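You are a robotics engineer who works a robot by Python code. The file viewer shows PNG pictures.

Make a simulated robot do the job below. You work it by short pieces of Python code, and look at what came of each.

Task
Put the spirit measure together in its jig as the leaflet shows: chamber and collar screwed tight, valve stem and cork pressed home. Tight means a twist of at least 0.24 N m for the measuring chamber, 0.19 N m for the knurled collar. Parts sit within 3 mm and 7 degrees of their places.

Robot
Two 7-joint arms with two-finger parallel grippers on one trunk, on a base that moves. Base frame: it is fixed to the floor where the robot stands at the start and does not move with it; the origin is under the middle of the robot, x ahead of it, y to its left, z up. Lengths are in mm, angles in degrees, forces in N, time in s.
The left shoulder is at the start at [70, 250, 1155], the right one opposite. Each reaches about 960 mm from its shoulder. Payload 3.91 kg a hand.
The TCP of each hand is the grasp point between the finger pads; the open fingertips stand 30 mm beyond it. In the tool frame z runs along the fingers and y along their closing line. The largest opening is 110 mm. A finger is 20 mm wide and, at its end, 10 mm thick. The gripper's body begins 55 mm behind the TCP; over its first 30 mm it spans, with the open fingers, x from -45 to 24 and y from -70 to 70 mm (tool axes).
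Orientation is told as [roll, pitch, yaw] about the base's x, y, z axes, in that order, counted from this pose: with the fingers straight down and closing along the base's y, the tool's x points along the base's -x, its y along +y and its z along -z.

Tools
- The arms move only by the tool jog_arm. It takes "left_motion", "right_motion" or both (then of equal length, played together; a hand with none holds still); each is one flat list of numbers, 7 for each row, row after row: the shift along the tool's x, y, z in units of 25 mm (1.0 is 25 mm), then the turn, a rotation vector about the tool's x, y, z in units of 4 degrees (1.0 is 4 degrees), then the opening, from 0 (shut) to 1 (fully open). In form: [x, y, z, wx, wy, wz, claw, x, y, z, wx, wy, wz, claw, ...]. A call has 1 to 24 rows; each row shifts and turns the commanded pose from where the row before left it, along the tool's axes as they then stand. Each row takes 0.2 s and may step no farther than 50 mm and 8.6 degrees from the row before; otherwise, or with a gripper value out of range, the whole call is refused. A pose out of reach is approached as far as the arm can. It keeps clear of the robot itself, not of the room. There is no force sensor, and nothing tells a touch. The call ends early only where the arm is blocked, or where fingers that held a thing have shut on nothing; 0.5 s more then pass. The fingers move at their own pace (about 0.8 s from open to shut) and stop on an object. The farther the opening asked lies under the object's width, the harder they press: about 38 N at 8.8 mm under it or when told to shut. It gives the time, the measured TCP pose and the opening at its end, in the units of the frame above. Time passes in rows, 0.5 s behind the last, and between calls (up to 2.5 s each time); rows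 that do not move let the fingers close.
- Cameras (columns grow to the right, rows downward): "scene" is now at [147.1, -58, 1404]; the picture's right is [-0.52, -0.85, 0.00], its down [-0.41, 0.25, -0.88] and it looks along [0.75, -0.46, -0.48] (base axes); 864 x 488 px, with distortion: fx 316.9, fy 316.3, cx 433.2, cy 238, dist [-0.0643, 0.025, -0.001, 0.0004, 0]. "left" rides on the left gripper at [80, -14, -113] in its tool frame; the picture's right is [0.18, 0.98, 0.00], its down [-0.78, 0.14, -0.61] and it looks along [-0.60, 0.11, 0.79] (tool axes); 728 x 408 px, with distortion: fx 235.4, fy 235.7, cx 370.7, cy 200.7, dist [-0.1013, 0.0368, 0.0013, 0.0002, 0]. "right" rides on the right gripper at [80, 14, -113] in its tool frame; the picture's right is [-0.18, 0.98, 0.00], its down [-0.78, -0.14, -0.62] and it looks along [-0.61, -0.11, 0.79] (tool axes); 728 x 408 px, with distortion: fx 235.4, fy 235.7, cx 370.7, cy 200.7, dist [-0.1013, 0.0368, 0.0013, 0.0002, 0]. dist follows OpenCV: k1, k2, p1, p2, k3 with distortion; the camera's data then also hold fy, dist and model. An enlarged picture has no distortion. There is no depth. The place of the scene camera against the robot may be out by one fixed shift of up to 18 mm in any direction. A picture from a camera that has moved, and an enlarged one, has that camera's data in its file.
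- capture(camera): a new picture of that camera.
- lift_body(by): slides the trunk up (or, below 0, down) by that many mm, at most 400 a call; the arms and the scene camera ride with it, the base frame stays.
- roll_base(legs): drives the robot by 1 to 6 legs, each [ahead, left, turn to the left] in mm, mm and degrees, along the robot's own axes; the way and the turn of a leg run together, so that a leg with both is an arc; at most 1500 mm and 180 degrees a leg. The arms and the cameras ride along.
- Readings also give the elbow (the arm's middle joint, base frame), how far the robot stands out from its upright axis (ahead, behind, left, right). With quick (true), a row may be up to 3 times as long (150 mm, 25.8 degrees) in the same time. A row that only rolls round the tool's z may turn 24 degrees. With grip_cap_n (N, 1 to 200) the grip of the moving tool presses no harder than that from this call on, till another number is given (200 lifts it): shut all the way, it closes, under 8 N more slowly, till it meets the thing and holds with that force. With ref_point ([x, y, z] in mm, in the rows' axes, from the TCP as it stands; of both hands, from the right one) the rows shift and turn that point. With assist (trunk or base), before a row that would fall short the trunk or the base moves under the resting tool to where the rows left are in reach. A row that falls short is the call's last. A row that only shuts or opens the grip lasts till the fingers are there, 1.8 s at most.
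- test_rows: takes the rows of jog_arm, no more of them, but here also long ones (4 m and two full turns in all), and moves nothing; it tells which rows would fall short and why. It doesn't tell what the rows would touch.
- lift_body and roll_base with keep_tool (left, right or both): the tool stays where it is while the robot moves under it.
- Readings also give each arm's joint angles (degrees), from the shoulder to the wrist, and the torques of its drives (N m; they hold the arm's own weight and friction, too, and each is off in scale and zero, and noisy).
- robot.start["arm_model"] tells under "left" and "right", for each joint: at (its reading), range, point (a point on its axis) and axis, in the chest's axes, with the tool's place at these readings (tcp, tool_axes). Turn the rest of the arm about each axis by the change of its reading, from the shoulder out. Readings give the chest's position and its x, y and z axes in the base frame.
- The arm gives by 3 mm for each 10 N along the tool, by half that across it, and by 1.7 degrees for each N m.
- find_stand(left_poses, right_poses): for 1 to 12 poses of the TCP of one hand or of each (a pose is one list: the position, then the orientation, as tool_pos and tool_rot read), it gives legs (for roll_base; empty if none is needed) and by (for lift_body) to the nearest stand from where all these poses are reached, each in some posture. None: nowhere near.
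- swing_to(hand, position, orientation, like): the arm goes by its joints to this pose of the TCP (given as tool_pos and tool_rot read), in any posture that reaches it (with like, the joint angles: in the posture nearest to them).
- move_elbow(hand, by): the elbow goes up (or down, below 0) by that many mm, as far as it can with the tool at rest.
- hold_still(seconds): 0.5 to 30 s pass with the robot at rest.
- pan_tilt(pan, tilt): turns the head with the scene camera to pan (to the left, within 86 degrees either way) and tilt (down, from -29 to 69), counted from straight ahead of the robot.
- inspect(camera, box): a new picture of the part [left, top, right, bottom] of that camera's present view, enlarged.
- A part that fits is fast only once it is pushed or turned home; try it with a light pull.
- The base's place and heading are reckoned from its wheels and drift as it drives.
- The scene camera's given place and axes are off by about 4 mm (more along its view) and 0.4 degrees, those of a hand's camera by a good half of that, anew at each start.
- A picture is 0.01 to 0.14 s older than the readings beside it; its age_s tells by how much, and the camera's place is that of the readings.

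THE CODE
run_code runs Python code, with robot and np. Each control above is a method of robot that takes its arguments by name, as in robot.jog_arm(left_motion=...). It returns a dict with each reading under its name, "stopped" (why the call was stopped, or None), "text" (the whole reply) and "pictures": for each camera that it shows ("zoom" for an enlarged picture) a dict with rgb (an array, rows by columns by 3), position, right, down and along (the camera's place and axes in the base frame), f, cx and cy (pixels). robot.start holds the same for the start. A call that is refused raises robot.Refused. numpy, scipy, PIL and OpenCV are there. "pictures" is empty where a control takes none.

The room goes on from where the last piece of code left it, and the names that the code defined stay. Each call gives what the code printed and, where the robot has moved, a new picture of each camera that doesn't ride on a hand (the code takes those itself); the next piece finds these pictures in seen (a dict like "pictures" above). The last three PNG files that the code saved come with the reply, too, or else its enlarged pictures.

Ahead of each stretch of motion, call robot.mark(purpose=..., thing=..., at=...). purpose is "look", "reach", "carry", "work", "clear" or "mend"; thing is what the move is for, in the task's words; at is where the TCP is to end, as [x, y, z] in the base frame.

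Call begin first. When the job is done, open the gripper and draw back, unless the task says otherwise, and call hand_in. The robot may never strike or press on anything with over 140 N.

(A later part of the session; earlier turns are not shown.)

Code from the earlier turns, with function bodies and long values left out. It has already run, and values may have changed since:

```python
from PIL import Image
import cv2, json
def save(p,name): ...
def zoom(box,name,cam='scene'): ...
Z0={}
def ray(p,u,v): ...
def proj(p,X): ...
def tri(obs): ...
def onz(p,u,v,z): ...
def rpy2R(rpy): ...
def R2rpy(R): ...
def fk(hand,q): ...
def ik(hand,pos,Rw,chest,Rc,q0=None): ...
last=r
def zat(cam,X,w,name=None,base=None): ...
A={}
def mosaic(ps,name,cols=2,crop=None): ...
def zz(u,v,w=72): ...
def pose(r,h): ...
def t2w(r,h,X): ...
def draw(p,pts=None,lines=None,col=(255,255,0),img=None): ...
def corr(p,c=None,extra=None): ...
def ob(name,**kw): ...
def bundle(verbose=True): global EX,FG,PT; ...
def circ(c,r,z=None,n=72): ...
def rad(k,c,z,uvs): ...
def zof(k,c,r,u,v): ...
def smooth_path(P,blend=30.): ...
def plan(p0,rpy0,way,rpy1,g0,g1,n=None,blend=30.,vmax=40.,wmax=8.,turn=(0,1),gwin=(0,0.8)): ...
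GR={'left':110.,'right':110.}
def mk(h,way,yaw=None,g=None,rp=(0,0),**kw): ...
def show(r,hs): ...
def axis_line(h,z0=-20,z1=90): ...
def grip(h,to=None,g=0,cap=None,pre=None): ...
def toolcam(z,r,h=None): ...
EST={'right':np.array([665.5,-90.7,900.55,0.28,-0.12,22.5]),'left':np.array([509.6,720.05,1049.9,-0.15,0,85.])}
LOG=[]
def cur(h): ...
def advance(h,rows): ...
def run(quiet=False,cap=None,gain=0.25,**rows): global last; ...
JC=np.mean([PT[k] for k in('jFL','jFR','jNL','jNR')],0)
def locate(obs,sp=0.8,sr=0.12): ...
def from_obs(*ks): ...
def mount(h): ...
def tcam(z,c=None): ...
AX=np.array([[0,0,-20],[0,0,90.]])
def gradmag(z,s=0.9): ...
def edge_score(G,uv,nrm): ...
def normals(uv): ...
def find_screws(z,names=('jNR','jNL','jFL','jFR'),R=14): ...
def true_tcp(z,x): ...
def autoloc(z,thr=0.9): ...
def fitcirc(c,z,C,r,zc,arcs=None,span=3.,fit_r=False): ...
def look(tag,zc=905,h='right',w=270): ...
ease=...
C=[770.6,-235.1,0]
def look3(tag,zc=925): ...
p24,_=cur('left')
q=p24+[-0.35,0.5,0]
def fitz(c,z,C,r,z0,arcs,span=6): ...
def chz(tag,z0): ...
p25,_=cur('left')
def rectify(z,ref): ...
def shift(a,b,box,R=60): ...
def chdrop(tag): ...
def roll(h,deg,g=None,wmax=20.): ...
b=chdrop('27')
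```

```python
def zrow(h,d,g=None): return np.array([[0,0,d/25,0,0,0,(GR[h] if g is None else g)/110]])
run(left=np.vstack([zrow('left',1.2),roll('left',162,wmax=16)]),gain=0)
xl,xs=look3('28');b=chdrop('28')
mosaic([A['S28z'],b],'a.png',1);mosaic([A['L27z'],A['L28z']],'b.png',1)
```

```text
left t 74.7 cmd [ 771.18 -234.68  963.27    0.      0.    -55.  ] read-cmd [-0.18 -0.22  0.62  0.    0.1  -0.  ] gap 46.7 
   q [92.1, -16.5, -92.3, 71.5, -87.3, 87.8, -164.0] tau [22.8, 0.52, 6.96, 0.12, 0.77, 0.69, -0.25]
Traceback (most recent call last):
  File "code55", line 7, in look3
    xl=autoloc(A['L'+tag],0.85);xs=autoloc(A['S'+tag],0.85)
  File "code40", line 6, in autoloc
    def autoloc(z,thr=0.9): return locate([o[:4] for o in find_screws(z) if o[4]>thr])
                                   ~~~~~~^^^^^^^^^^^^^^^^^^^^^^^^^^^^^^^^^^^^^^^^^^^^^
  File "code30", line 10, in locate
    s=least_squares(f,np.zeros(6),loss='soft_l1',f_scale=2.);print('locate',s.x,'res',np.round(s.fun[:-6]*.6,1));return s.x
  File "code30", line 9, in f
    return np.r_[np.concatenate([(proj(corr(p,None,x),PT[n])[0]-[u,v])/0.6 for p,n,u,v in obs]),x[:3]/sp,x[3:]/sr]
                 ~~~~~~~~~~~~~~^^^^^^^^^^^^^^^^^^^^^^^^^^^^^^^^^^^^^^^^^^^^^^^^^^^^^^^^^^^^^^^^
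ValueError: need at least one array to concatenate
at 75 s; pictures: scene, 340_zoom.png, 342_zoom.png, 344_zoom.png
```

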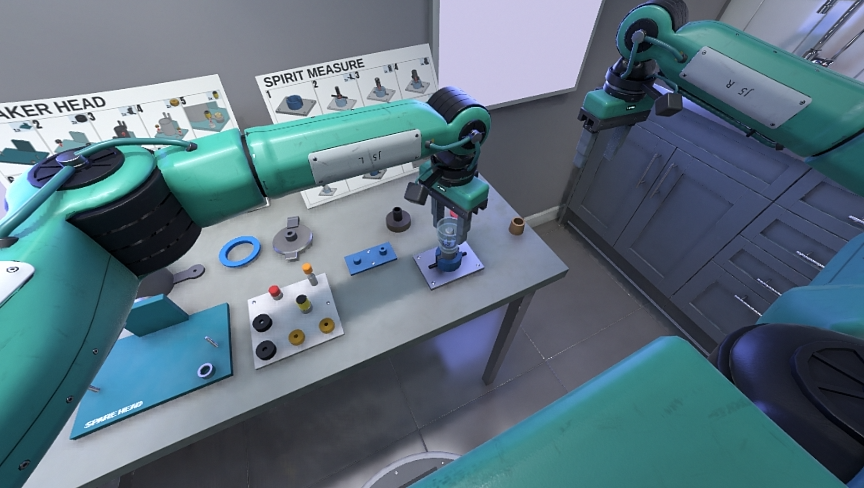

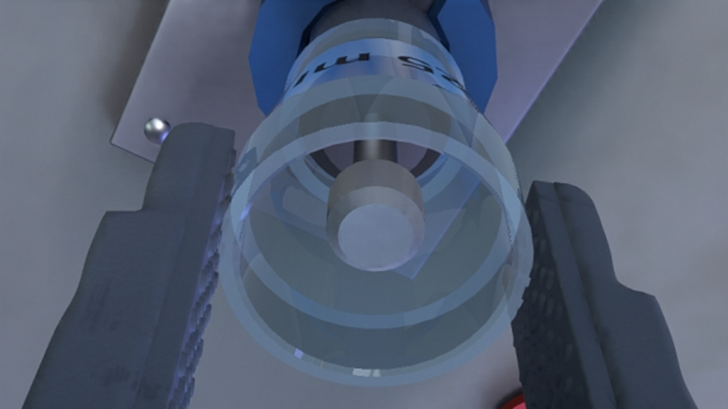

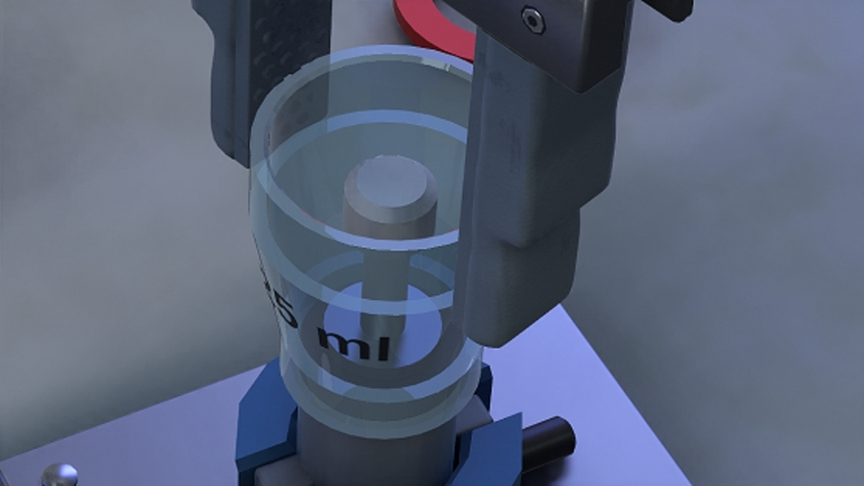

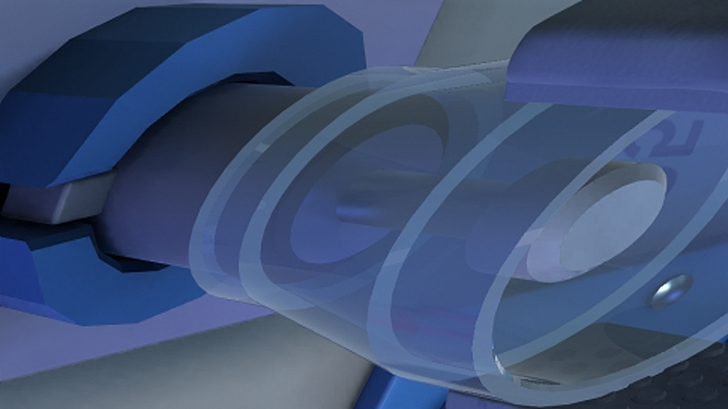

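```python
def autoloc(z,thr=0.9):
    o=[o[:4] for o in find_screws(z) if o[4]>thr]
    return locate(o) if o else np.zeros(6)
chdrop('28')
robot.mark(purpose='work',thing='measuring chamber',at=cur('left')[0].tolist())
run(left=np.vstack([zrow('left',0,62),roll('left',-327,g=62,wmax=22)]),gain=0)
run(left=np.vstack([zrow('left',0,0)]),gain=0)
A['L29z']=zat('left',[JC[0],JC[1],940],170)
run(left=np.vstack([zrow('left',1.2),roll('left',165,wmax=16)]),gain=0)
xl,xs=look3('30');b=chdrop('30')
mosaic([A['S30z'],b],'a.png',1);mosaic([A['L29z'],rectify(A['L30z'],A['L29z'])],'b.png',1)
```

```text
jig [-0.58  0.2   0.91] ring [-17.34  -0.33   0.9 ] chamber dz since 25: -3.68
left t 79.4 cmd [ 771.18 -234.68  963.27    0.      0.    272.  ] read-cmd [ 1.22  0.88 -0.77 -0.1   0.2   0.3 ] gap 62.1 
   q [99.0, -17.2, -100.0, 71.4, -77.8, 80.9, 162.4] tau [24.17, 1.95, 8.36, -1.78, 0.3, -0.05, -0.18]
left t 80.5 cmd [ 771.18 -234.68  963.27    0.      0.    272.  ] read-cmd [ 0.62 -0.02  1.02 -0.1   0.2  -0.1 ] gap 47.1 
   q [99.0, -17.4, -100.1, 71.3, -77.9, 80.9, 162.1] tau [23.22, 3.19, 8.55, -2.03, 0.17, -0.13, -0.04]
left t 83.9 cmd [ 771.18 -234.68  962.07    0.      0.    107.  ] read-cmd [ 0.72  0.68  0.73 -0.4   0.1   0.  ] gap 47.0 
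   q [94.3, -16.6, -94.9, 71.8, -84.8, 85.2, -1.9] tau [21.78, -0.03, 8.6, 0.48, 0.91, 0.4, -0.28]
locate [ 0.97  1.22  0.93 -0.13  0.08  0.01] res [-0.  -0.1  0.2  0.3]
locate [ 0.05  0.09  0.44 -0.01 -0.01  0.03] res [-0.5  0.2  0.3 -0.1  0.2 -0.1]
seen tcp [ 770.74 -234.46  961.75] [ -0.27   0.16 106.85] minus cmd [-0.44  0.22 -0.32]
jig [-0.18 -1.12  0.91] ring [-17.69  -0.62   0.92] chamber dz since 25: -3.85
at 84 s; pictures: scene, a.png, b.png
```

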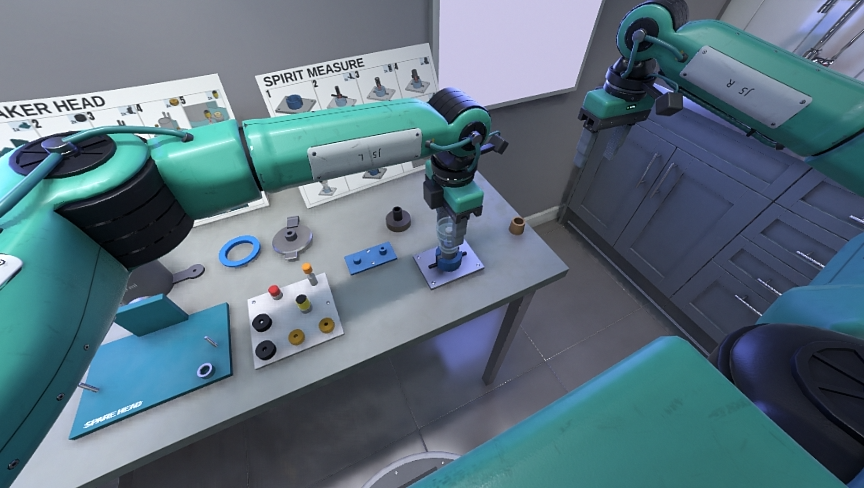

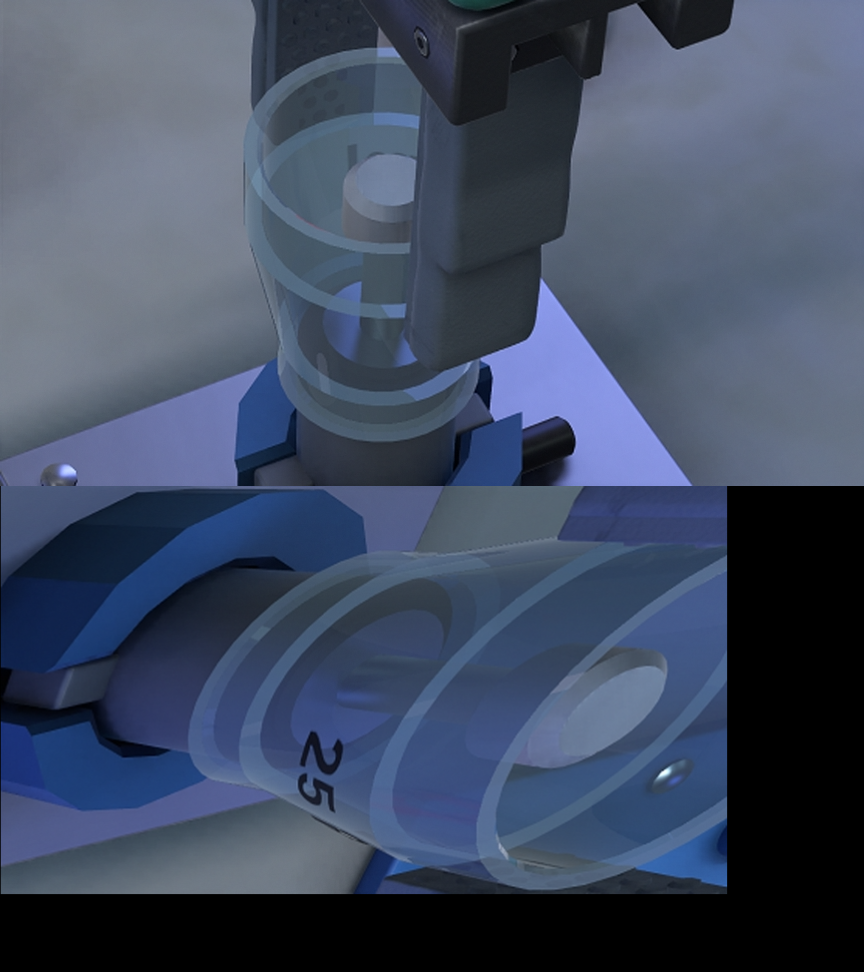

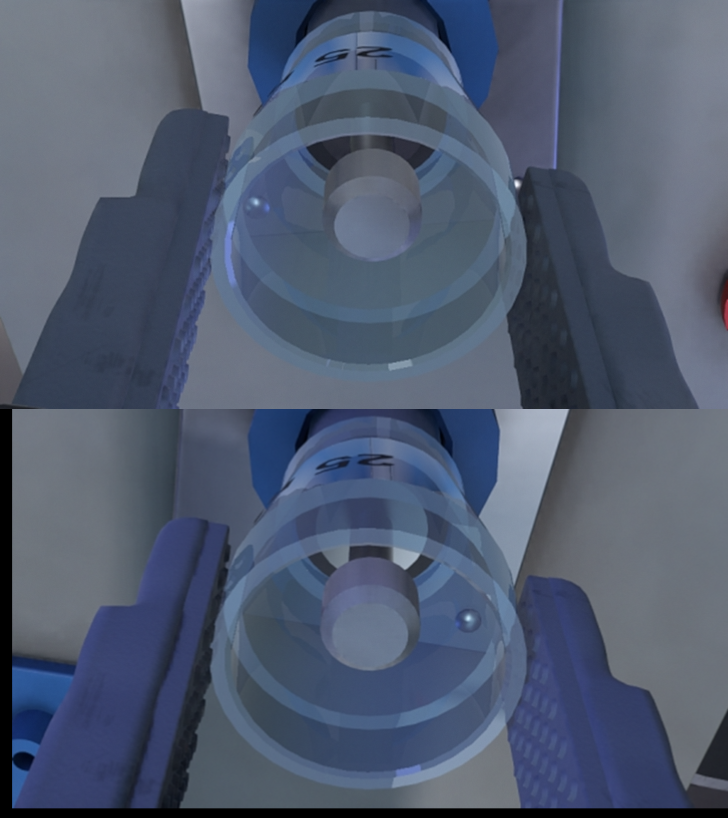

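```python
run(left=np.vstack([zrow('left',0.9),roll('left',162,wmax=16)]),gain=0)
xl,xs=look3('31');b=chdrop('31')
mosaic([A['S31z'],b],'a.png',1);mosaic([A['L29z'],rectify(A['L31z'],A['L29z'])],'b.png',1)
```

```text
left t 87.0 cmd [ 771.18 -234.68  961.17    0.      0.    -55.  ] read-cmd [ 0.12 -0.12 -0.27 -0.3  -0.1   0.1 ] gap 47.0 
   q [91.9, -16.4, -92.3, 71.5, -87.2, 87.5, -163.8] tau [23.65, -0.19, 7.87, 0.26, 0.34, 0.69, -0.16]
locate [ 0.05  0.15  0.33 -0.01 -0.01  0.02] res [-0.6  0.1  0.3  0.2  0.2 -0.3]
seen tcp [ 769.36 -233.72  960.75] [ -0.29  -0.07 -54.87] minus cmd [-1.82  0.96 -0.42]
jig [ 0.01 -0.23  0.88] ring [-27.27  -1.49   0.79] chamber dz since 25: -5.99
at 87 s; pictures: scene, a.png, b.png
```

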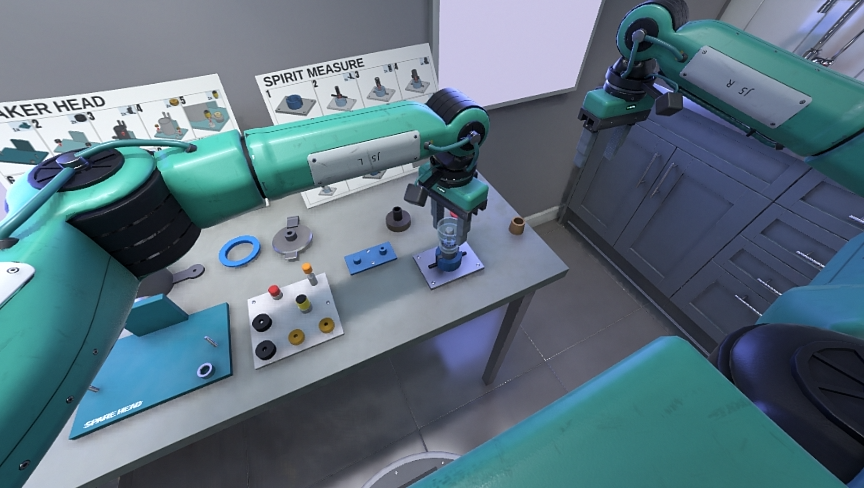

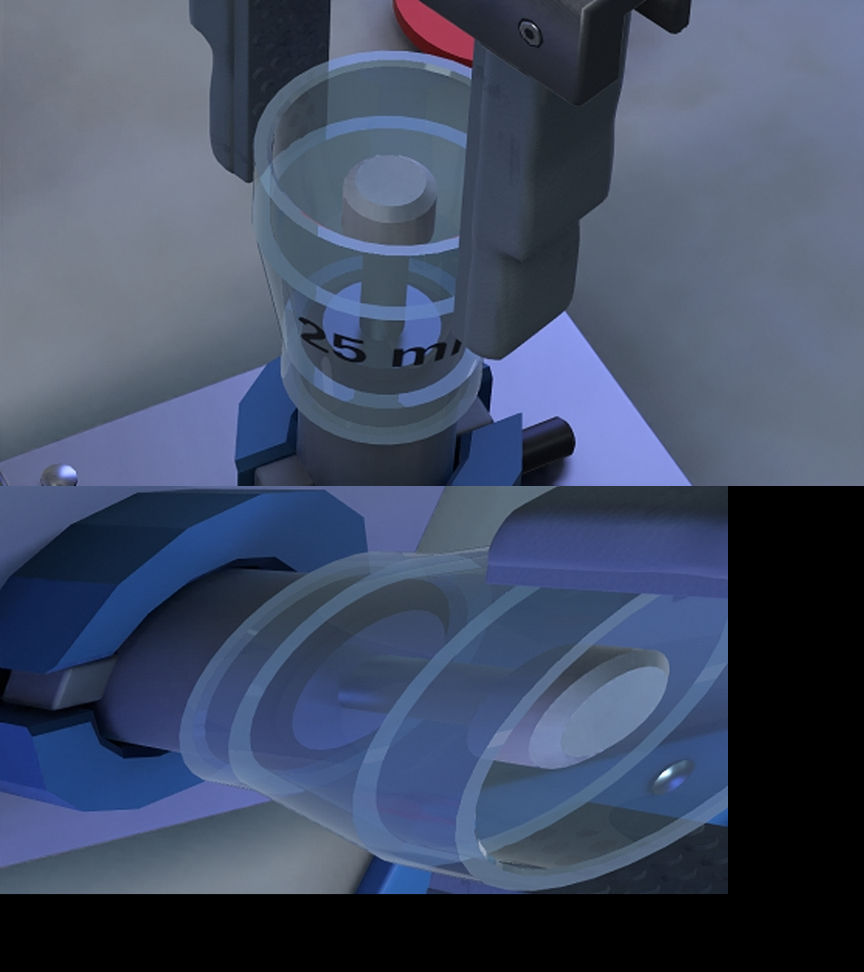

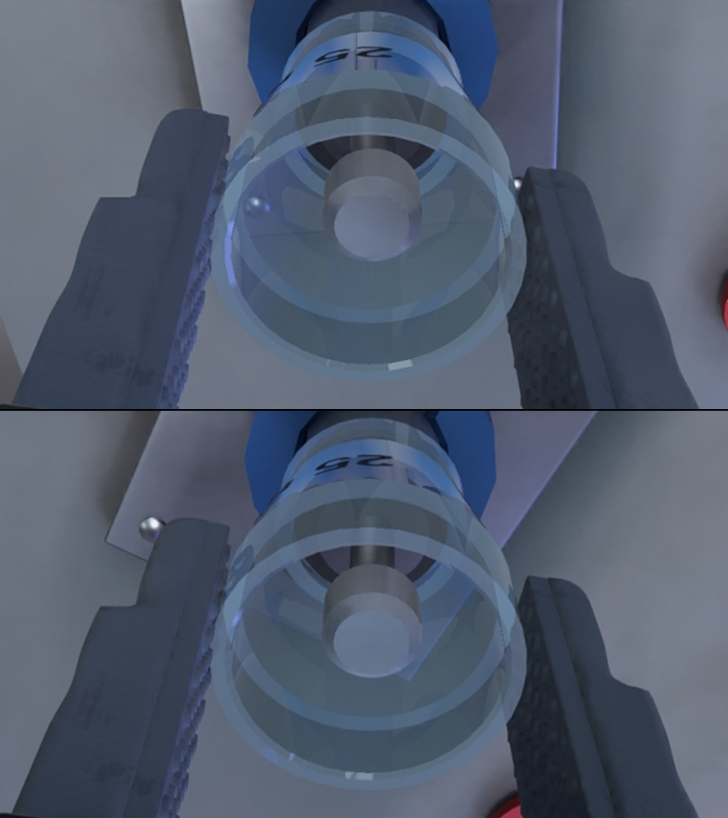

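```python
run(left=np.vstack([zrow('left',0,62),roll('left',-327,g=62,wmax=22)]),gain=0)
run(left=np.vstack([zrow('left',0,0)]),gain=0,cap=10)
A['L32z']=zat('left',[JC[0],JC[1],940],170)
run(left=np.vstack([zrow('left',0.7),roll('left',120,wmax=13)]),gain=0)
xl,xs=look3('33');b=chdrop('33')
mosaic([A['S33z'],b],'a.png',1);mosaic([A['L32z'],rectify(A['L33z'],A['L32z'])],'b.png',1)
```

```text
left t 91.6 cmd [ 771.18 -234.68  961.17    0.      0.    272.  ] read-cmd [-0.18  0.18 -0.47 -0.2   0.2  -0.2 ] gap 62.1 
   q [98.8, -17.3, -100.2, 71.4, -77.8, 80.7, 162.0] tau [23.86, 2.61, 8.1, -1.83, 0.32, 0.14, -0.25]
left t 93.0 cmd [ 771.18 -234.68  961.17    0.      0.    272.  ] read-cmd [ 0.22  0.08 -0.57  0.1   0.2   0.  ] gap 47.3 
   q [98.9, -17.3, -100.3, 71.4, -77.9, 80.7, 162.1] tau [22.87, 2.08, 8.01, -1.35, 0.4, 0.2, -0.21]
left t 95.9 cmd [ 771.18 -234.68  960.47    0.      0.    152.  ] read-cmd [ 1.42  0.38 -0.17  0.3  -0.1   0.7 ] gap 47.4 
   q [95.0, -16.7, -96.0, 71.4, -83.0, 84.3, 43.3] tau [23.86, 0.55, 8.74, -0.66, 0.28, 0.51, -0.45]
locate [ 0.78  1.18  1.52 -0.13  0.11 -0.1 ] res [-0.2 -0.4  0.4  0.7]
locate [ 0.03  0.39  0.03  0.03 -0.02 -0.03] res [-1.   0.5  0.4  0.8  0.4 -0.2  0.  -2. ]
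seen tcp [ 770.5  -234.16  959.1 ] [  0.2  -0.2 152.7] minus cmd [-0.67  0.52 -1.38]
jig [ 0.52 -0.22  0.88] ring [-24.29  -2.33   0.88] chamber dz since 25: -5.45
at 96 s; pictures: scene, a.png, b.png
```

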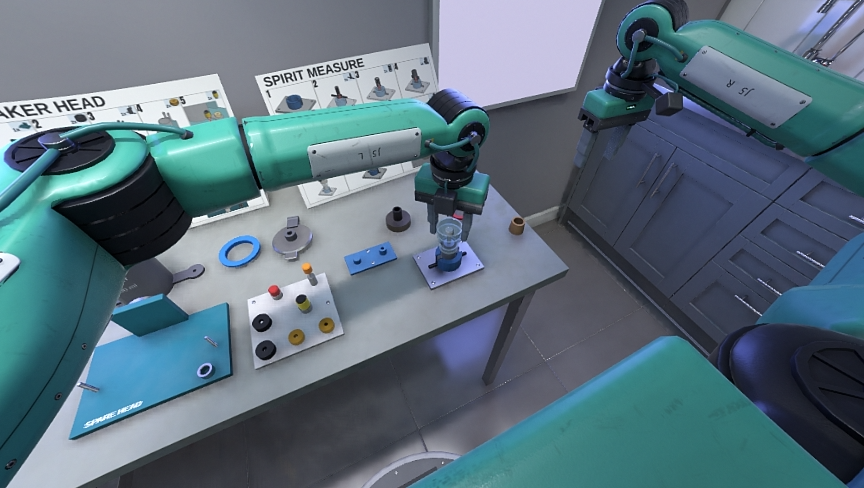

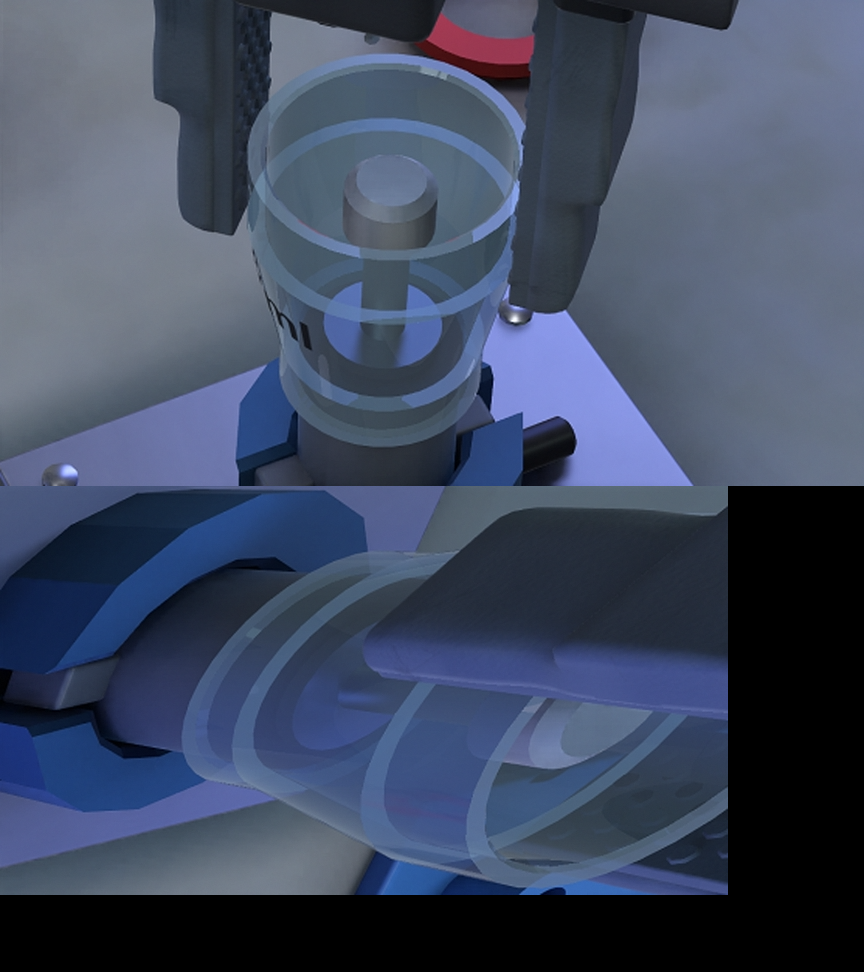

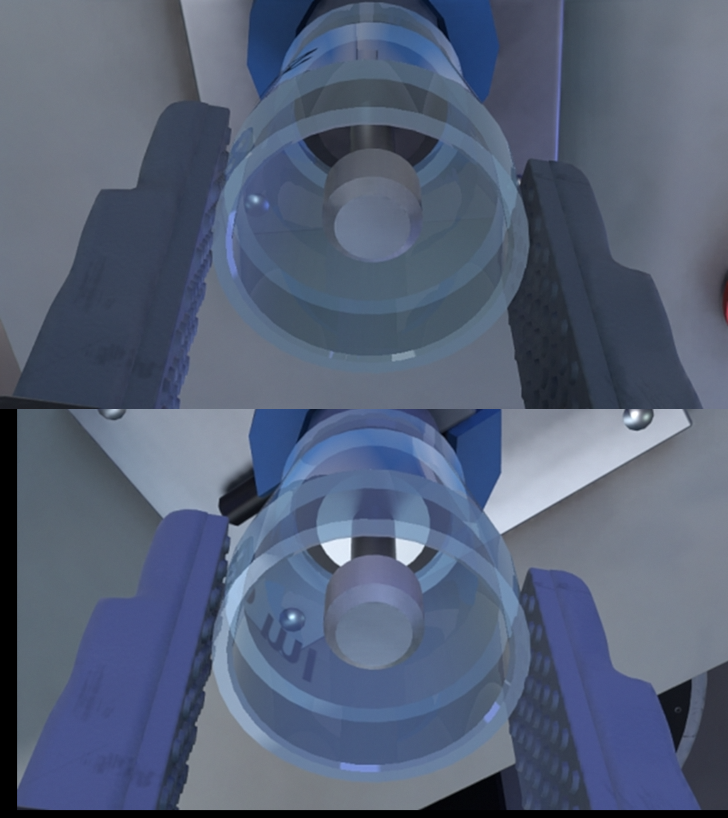

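```python
def taus(h,n=3):
    out=[]
    for i in range(n):
        r=robot.hold_still(seconds=0.5);out.append((r[h+'_joint torques'][6],r[h+'_tool_rot'][2]))
    return out
print(taus('left'))
base=[l[3]['left_joint torques'][6] for l in LOG if l[3]['clock']<68];print('free baseline',np.mean(base),np.std(base),len(base))
base=[l[3]['right_joint torques'][6] for l in LOG];print('right baseline',np.mean(base),np.std(base),len(base))
```

```text
[(-0.31, 152.7), (-0.28, 152.7), (-0.33, 152.7)]
free baseline -0.09888888888888889 0.0683852557930183 27
right baseline 0.058108108108108104 0.021665496025763332 37
at 97 s; pictures: scene
```

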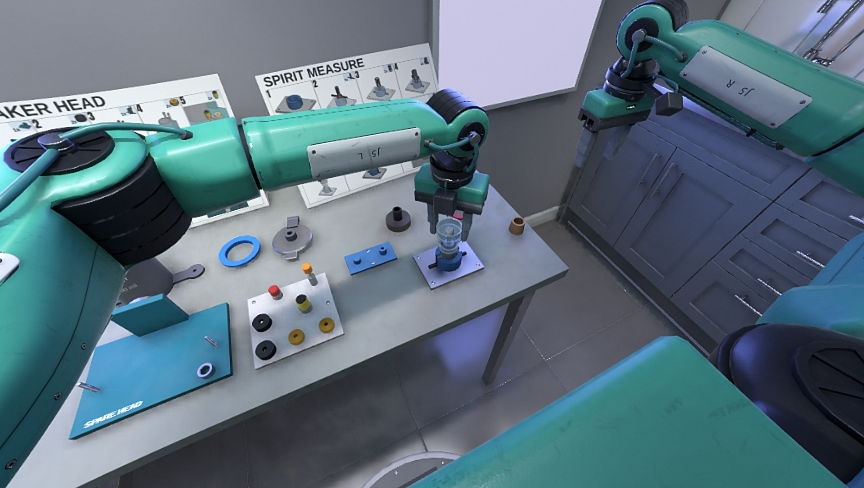

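```python
run(left=np.vstack([zrow('left',0,0),roll('left',20,wmax=5)]),gain=0,cap=18)
print(taus('left',2))
xl,xs=look3('34');b=chdrop('34')
mosaic([A['S33z'],A['S34z']],'a.png',2,(150,650));mosaic([rectify(A['L33z'],A['L32z']),rectify(A['L34z'],A['L32z'])],'b.png',1)
```

```text
left t 98.9 cmd [ 771.18 -234.68  960.47    0.      0.    132.  ] read-cmd [ 0.52 -0.42 -1.27  0.1  -0.2   0.9 ] gap 47.2 
   q [94.6, -16.8, -95.6, 71.4, -83.7, 84.9, 23.7] tau [23.92, 1.29, 8.21, -0.54, -0.04, -0.32, -0.63]
[(-0.57, 132.6), (-0.66, 132.6)]
locate [ 1.51  1.52  0.16 -0.11  0.1   0.07] res [0.2 0.2]
locate [-0.07  0.15  0.28 -0.01 -0.02  0.04] res [-0.4  0.   0.   0.2  0.4 -0.3]
seen tcp [ 771.17 -234.13  960.79] [  0.15  -0.08 132.63] minus cmd [-0.    0.55  0.32]
jig [-0.14  0.09  0.84] ring [-30.96   0.85   0.78] chamber dz since 25: -6.78
at 100 s; pictures: scene, a.png, b.png
```

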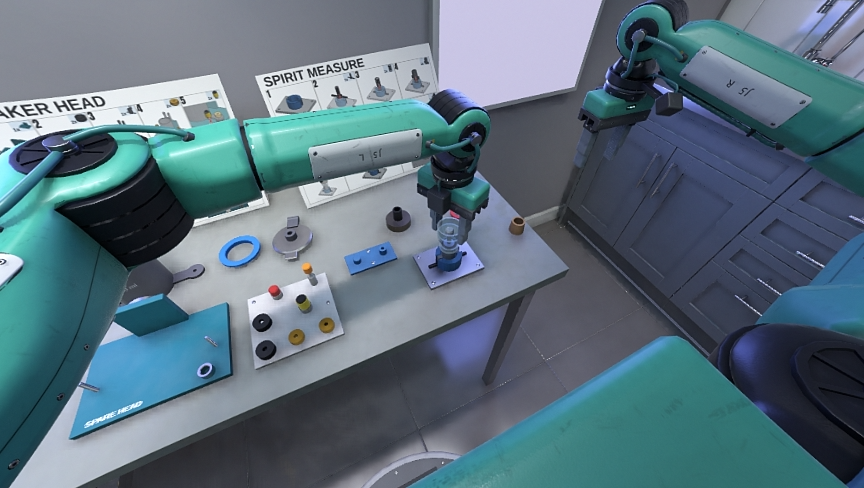

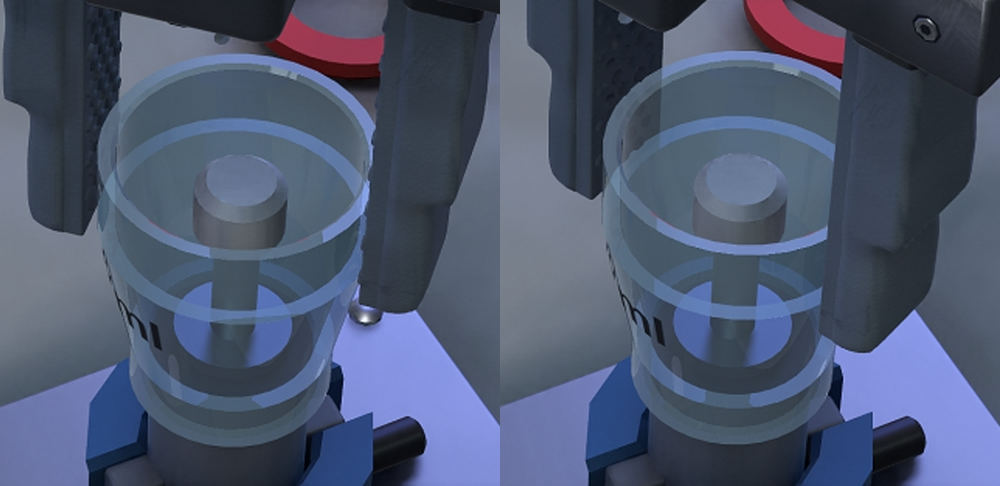

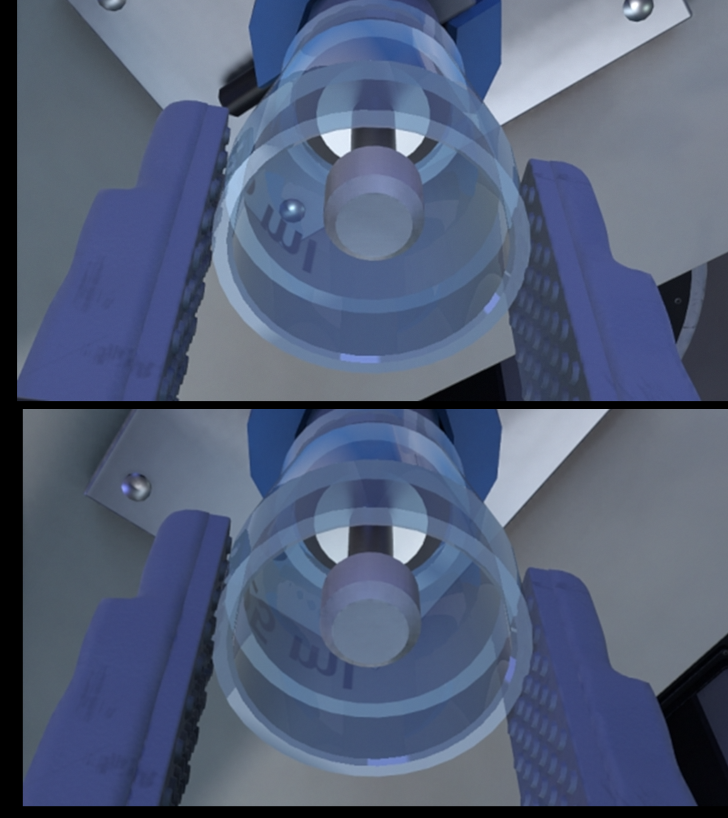

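```python
cs=corr(A['Scol']);cr=corr(A['Rseal']);x23=locate(from_obs('L23'));cl=corr(A['L23'],None,x23)
SE=tri([(cs,604,216),(cr,366.5,185),(cl,602.5,340)]);print(SE);SE=SE[0]
for z in(845.5,846.5,847.5):
    print(z,[fitcirc(c,A[k],SE,15,z,None,span=1.5,fit_r=True)[0] for c,k in((cs,'Scol'),(cr,'Rseal'),(cl,'L23'))])
print(rad('Scol',SE,SE[2],[(537,214),(671,218)]))
z=Z0['seal'];z['cam']='scene'
zs=A['Scol'];im=cv2.resize(zs['rgb'][150:290,510:700],None,fx=4,fy=4,interpolation=cv2.INTER_CUBIC);Image.fromarray(im).save('a.png')
im=cv2.resize(z['rgb'][165:315,295:505],None,fx=4,fy=4,interpolation=cv2.INTER_CUBIC);Image.fromarray(im).save('b.png')
o,d=ray(z,400,232);dist=(846-o[2])/d[2];print('mm/px',dist*(d@z['along'])/z['f'],'elev',np.degrees(np.arcsin(-d[2])),proj(z,[o+d*dist,o+d*dist+[0,0,-10]]))
```

```text
locate [-0.02  1.29  0.66 -0.16  0.08 -0.12] res [-0.1  0.4 -0.4  0.  -0.2 -0.3  1.1  0.1]
(array([ 912.14, -290.15,  845.78]), [0.41, 0.25, 0.33])
845.5 [array([ 913.04, -290.93,   15.72]), array([ 912.68, -290.21,   15.72]), array([ 911.72, -290.69,   15.72])]
846.5 [array([ 911.84, -290.39,   15.72]), array([ 912.02, -290.51,   15.72]), array([ 911.12, -290.27,   15.72])]
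847.5 [array([ 910.7 , -290.03,   15.72]), array([ 911.3 , -290.69,   15.72]), array([ 910.52, -289.61,   15.66])]
[23.61, 24.35]
mm/px 0.2802049629371346 elev 34.8308430401266 [[400.   232.  ]
 [403.84 261.01]]
at 100 s; pictures: a.png, b.png
```

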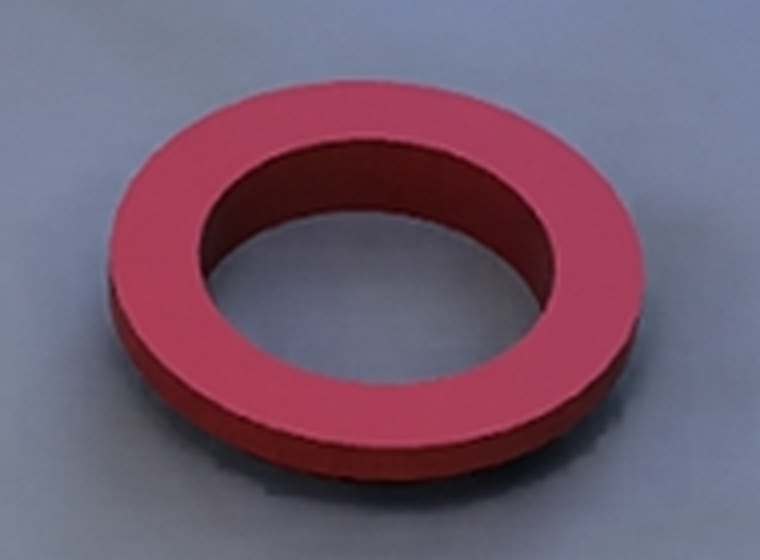

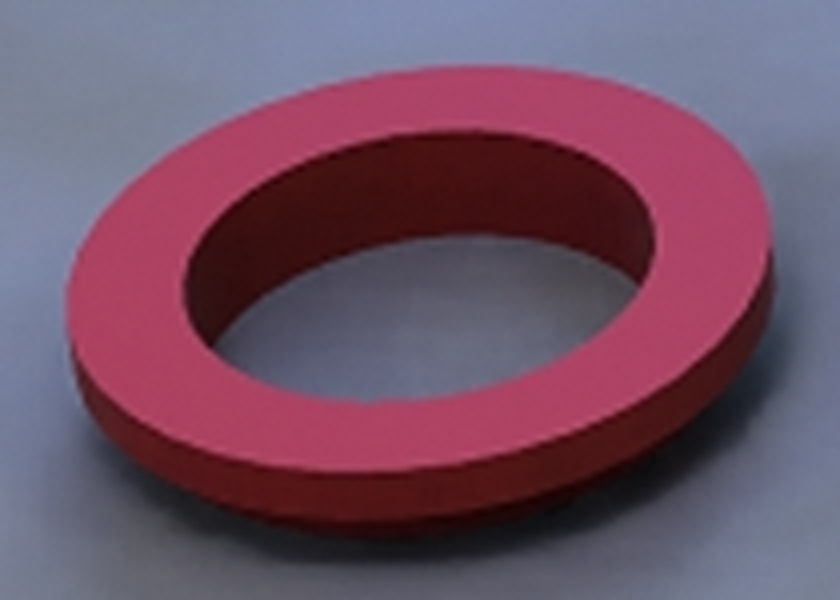

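```python
SE=np.array([911.7,-290.4,846.8])
p,_=cur('left')
robot.mark(purpose='clear',thing='measuring chamber',at=[690,75,1120])
run(left=zrow('left',0,66),gain=0,quiet=True)
T=[SE[0]+1.0,SE[1],884]
robot.mark(purpose='reach',thing='seal ring',at=[T[0],T[1],872])
rl=mk('left',[[p[0],p[1],1030],[690,75,1120]],yaw=190,n=15,blend=36,turn=(.15,1))
rl=np.vstack([rl]+[zrow('left',0)]*5)
rr=mk('right',[[T[0],T[1],960],T],yaw=17,g=64,n=15,blend=50,turn=(0,.8))
rr=np.vstack([zrow('right',0)]*5+[rr])
print(np.linalg.norm(rl[:,:3],axis=1).max()*25,robot.test_rows(left_motion=rl.ravel().tolist(),right_motion=rr.ravel().tolist())['text'])
run(left=rl,right=rr)
A['R35']=zat('right',SE,170);r35=last
Image.fromarray(draw(tcam(A['R35']),lines=[AX,circ([0,0,37],15.7)])).save('a.png')
A['S35']=zat('scene',[830,-260,890],170,'b.png');A['L35']=zat('left',[JC[0],JC[1],900],200,'c.png')
```

```text
33.38217836625399 every row is in reach
left t 105.4 cmd [ 690.   75. 1120.    0.    0.  190.] read-cmd [-0.4  0.4  0.2  0.1  0.1  0.1] gap 65.9 
   q [109.3, 28.9, -88.5, 108.0, -70.8, 94.8, 73.3] tau [22.47, -1.62, 8.82, -3.39, 0.16, 0.23, -0.18]
right t 105.4 cmd [ 912.7 -290.4  884.     0.     0.    17. ] read-cmd [-1.5 -0.7  0.4  0.1  0.   0. ] gap 64.4 
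   q [71.9, 55.7, -76.6, 96.5, -100.3, 89.3, -140.5] tau [20.27, 5.03, 7.66, 2.48, 0.05, 0.05, 0.08]
at 105 s; pictures: scene, a.png, b.png, c.png
```

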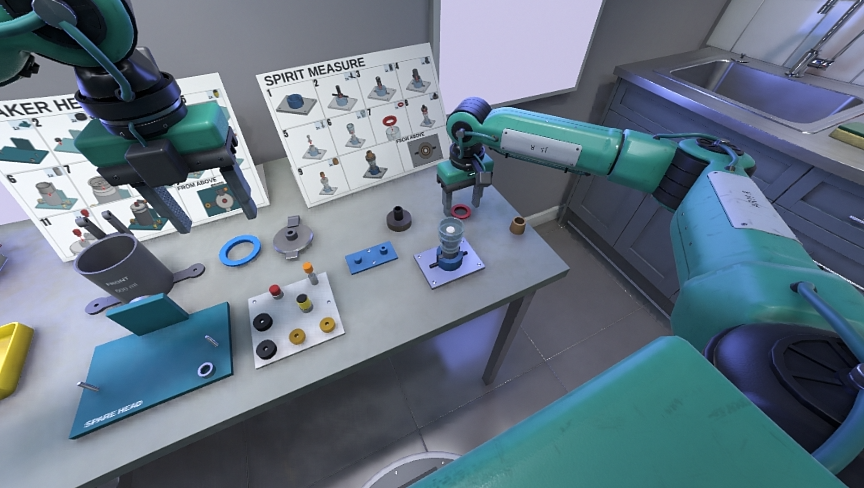

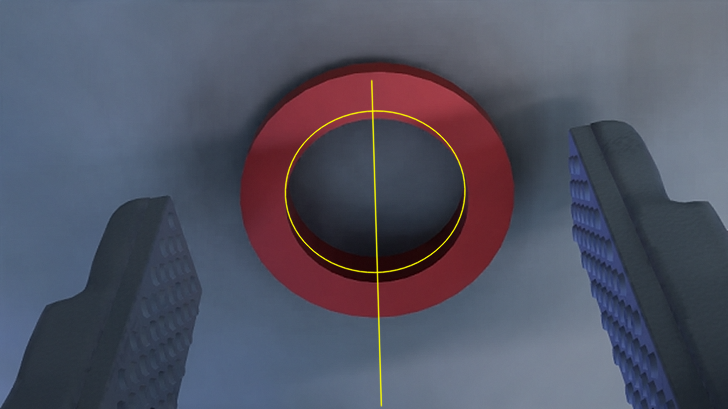

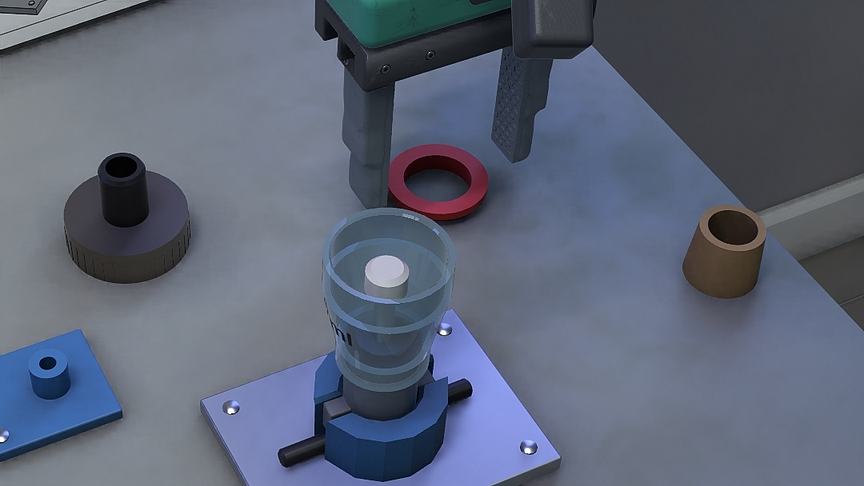

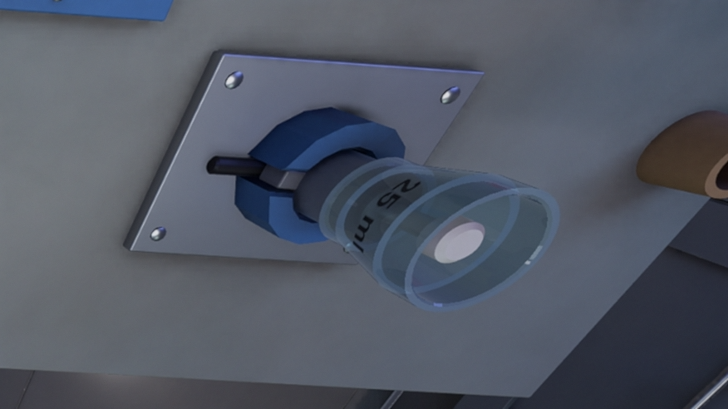

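```python
tc=tcam(A['R35'])
for z in(36,37,38): print(z,fitcirc(tc,A['R35'],[-1.7,0],15.7,z,None,span=1.2,fit_r=True)[0],fitcirc(tc,A['R35'],[-1.7,0],23.8,z,[(80,280)],span=1.2,fit_r=True)[0])
ob('jFL',S35=(231.5,407.5),L35=(234.5,79.5));ob('jNR',S35=(529,447));ob('jFR',L35=(450,95));ob('jNL',L35=(158,234));ob('cFR',L35=(484,72));ob('corktop',S35=(733,227));ob('coltop',S35=(121,166))
xs=locate(from_obs('S35'));xl35=locate(from_obs('L35'));cs=corr(A['S35'],None,xs);cl=corr(A['L35'],None,xl35)
for z in(947,948,949): print(z,fitcirc(cs,A['S35'],C,21.3,z,None,span=2.1,fit_r=True),fitcirc(cl,A['L35'],C,21.3,z,None,span=2.1,fit_r=True))
# fingertip corner (+x,+y) and (+x,-y) in scene
p,e=cur('right');R=rpy2R(e)
for uv,t in(((386,207),[9.7,33.1,30.1]),((511,163),[9.7,-33.1,30.1]),((491,138),[-9.7,-33.1,30.1])):
    print([onz(cs,*uv,z-30.1)-R@t for z in(883,884)])
print(EST['right'],fitcirc(cs,A['S35'],SE,15.7,846.8,None,span=1.5))
```

```text
36 [-1.4  0.  16. ] [-1.58  0.12 23.8 ]
37 [-1.94 -0.06 16.12] [-2.12  0.   23.98]
38 [-2.48 -0.18 16.24] [-2.66  0.   24.1 ]
locate [-0.19 -0.05  0.18 -0.03 -0.01  0.05] res [-0.1 -0.4 -0.2 -0.2  0.3  0.2  0.   0.4]
locate [ 0.39  0.98  1.38 -0.54 -0.07 -0.03] res [-0.   1.2 -0.4 -0.6  0.9 -0.1 -0.2 -0. ]
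947 (array([ 771.56, -235.4 ,   20.94]), np.float64(0.6239858611551578)) (array([ 770.72, -236.06,   21.06]), np.float64(0.5432257634464215))
948 (array([ 770.6 , -235.22,   20.94]), np.float64(0.6239532074885917)) (array([ 770.48, -233.54,   22.02]), np.float64(0.5547212551103058))
949 (array([ 769.7 , -234.98,   20.88]), np.float64(0.6237049070639837)) (array([ 770.72, -233.66,   20.94]), np.float64(0.5429326882873098))
[array([ 908.94, -289.93,  882.99]), array([ 907.94, -289.69,  883.99])]
[array([ 909.73, -289.95,  883.01]), array([ 908.7 , -289.59,  884.01])]
[array([ 909.54, -290.36,  883.01]), array([ 908.47, -290.02,  884.01])]
[ 912.33 -290.57  884.1     0.03    0.     17.  ] (array([ 910.98, -289.98,   15.7 ]), np.float64(0.8000000000000002))
at 105 s; pictures: none, as the robot has not moved
```

```python
p,e=cur('right');q=p+rpy2R(e)@[-1.5,0,12.1]
robot.mark(purpose='reach',thing='seal ring',at=q.tolist())
run(right=np.vstack([mk('right',[q],g=57,vmax=4),zrow('right',0,0)]),cap=15)
A['R36']=zat('right',SE,190,'c.png');tc=tcam(A['R36']);print(fitcirc(tc,A['R36'],[0,0],16,24.2,None,span=1.5,fit_r=True))
if 45<last['right_finger_gap']<49.5:
    p,_=cur('right');T=[771.8,-235.1,p[2]+114.5]
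    robot.mark(purpose='carry',thing='seal ring',at=[T[0],T[1],978])
    run(right=mk('right',[[p[0],p[1],1003],[T[0],T[1],1003],T],vmax=26,blend=[60,16]))
    A['R37']=zat('right',[JC[0],JC[1],900],280);A['S37']=zat('scene',[JC[0],JC[1],895],140);A['L37']=zat('left',[JC[0],JC[1],900],200)
    A['R37z']=zat('right',[JC[0],JC[1],955],170);A['S37z']=zat('scene',[JC[0],JC[1],950],70,'b.png');A['L37z']=zat('left',[JC[0],JC[1],950],100)
    mosaic([A['R37'],A['R37z'],A['L37'],A['L37z']],'a.png')
```

```text
right t 107.4 cmd [ 913.76 -290.13  872.      0.      0.     17.  ] read-cmd [ 0.74  0.23 -0.4   0.2   0.    0.  ] gap 46.7 
   q [70.9, 55.3, -76.9, 95.6, -101.0, 88.1, -140.9] tau [19.56, 6.01, 7.67, 2.39, 0.17, -0.06, 0.03]
(array([ 0.42, -0.24, 16.06]), np.float64(0.7595753771006779))
right t 110.6 cmd [ 771.8 -235.1  986.4    0.     0.    17. ] read-cmd [-0.2  1.2  0.5  0.2  0.   0. ] gap 46.7 
   q [78.6, 56.6, -72.4, 121.6, -91.2, 99.9, -116.2] tau [16.86, 3.26, 6.93, 1.21, 0.05, -0.1, 0.09]
at 111 s; pictures: scene, c.png, b.png, a.png
```

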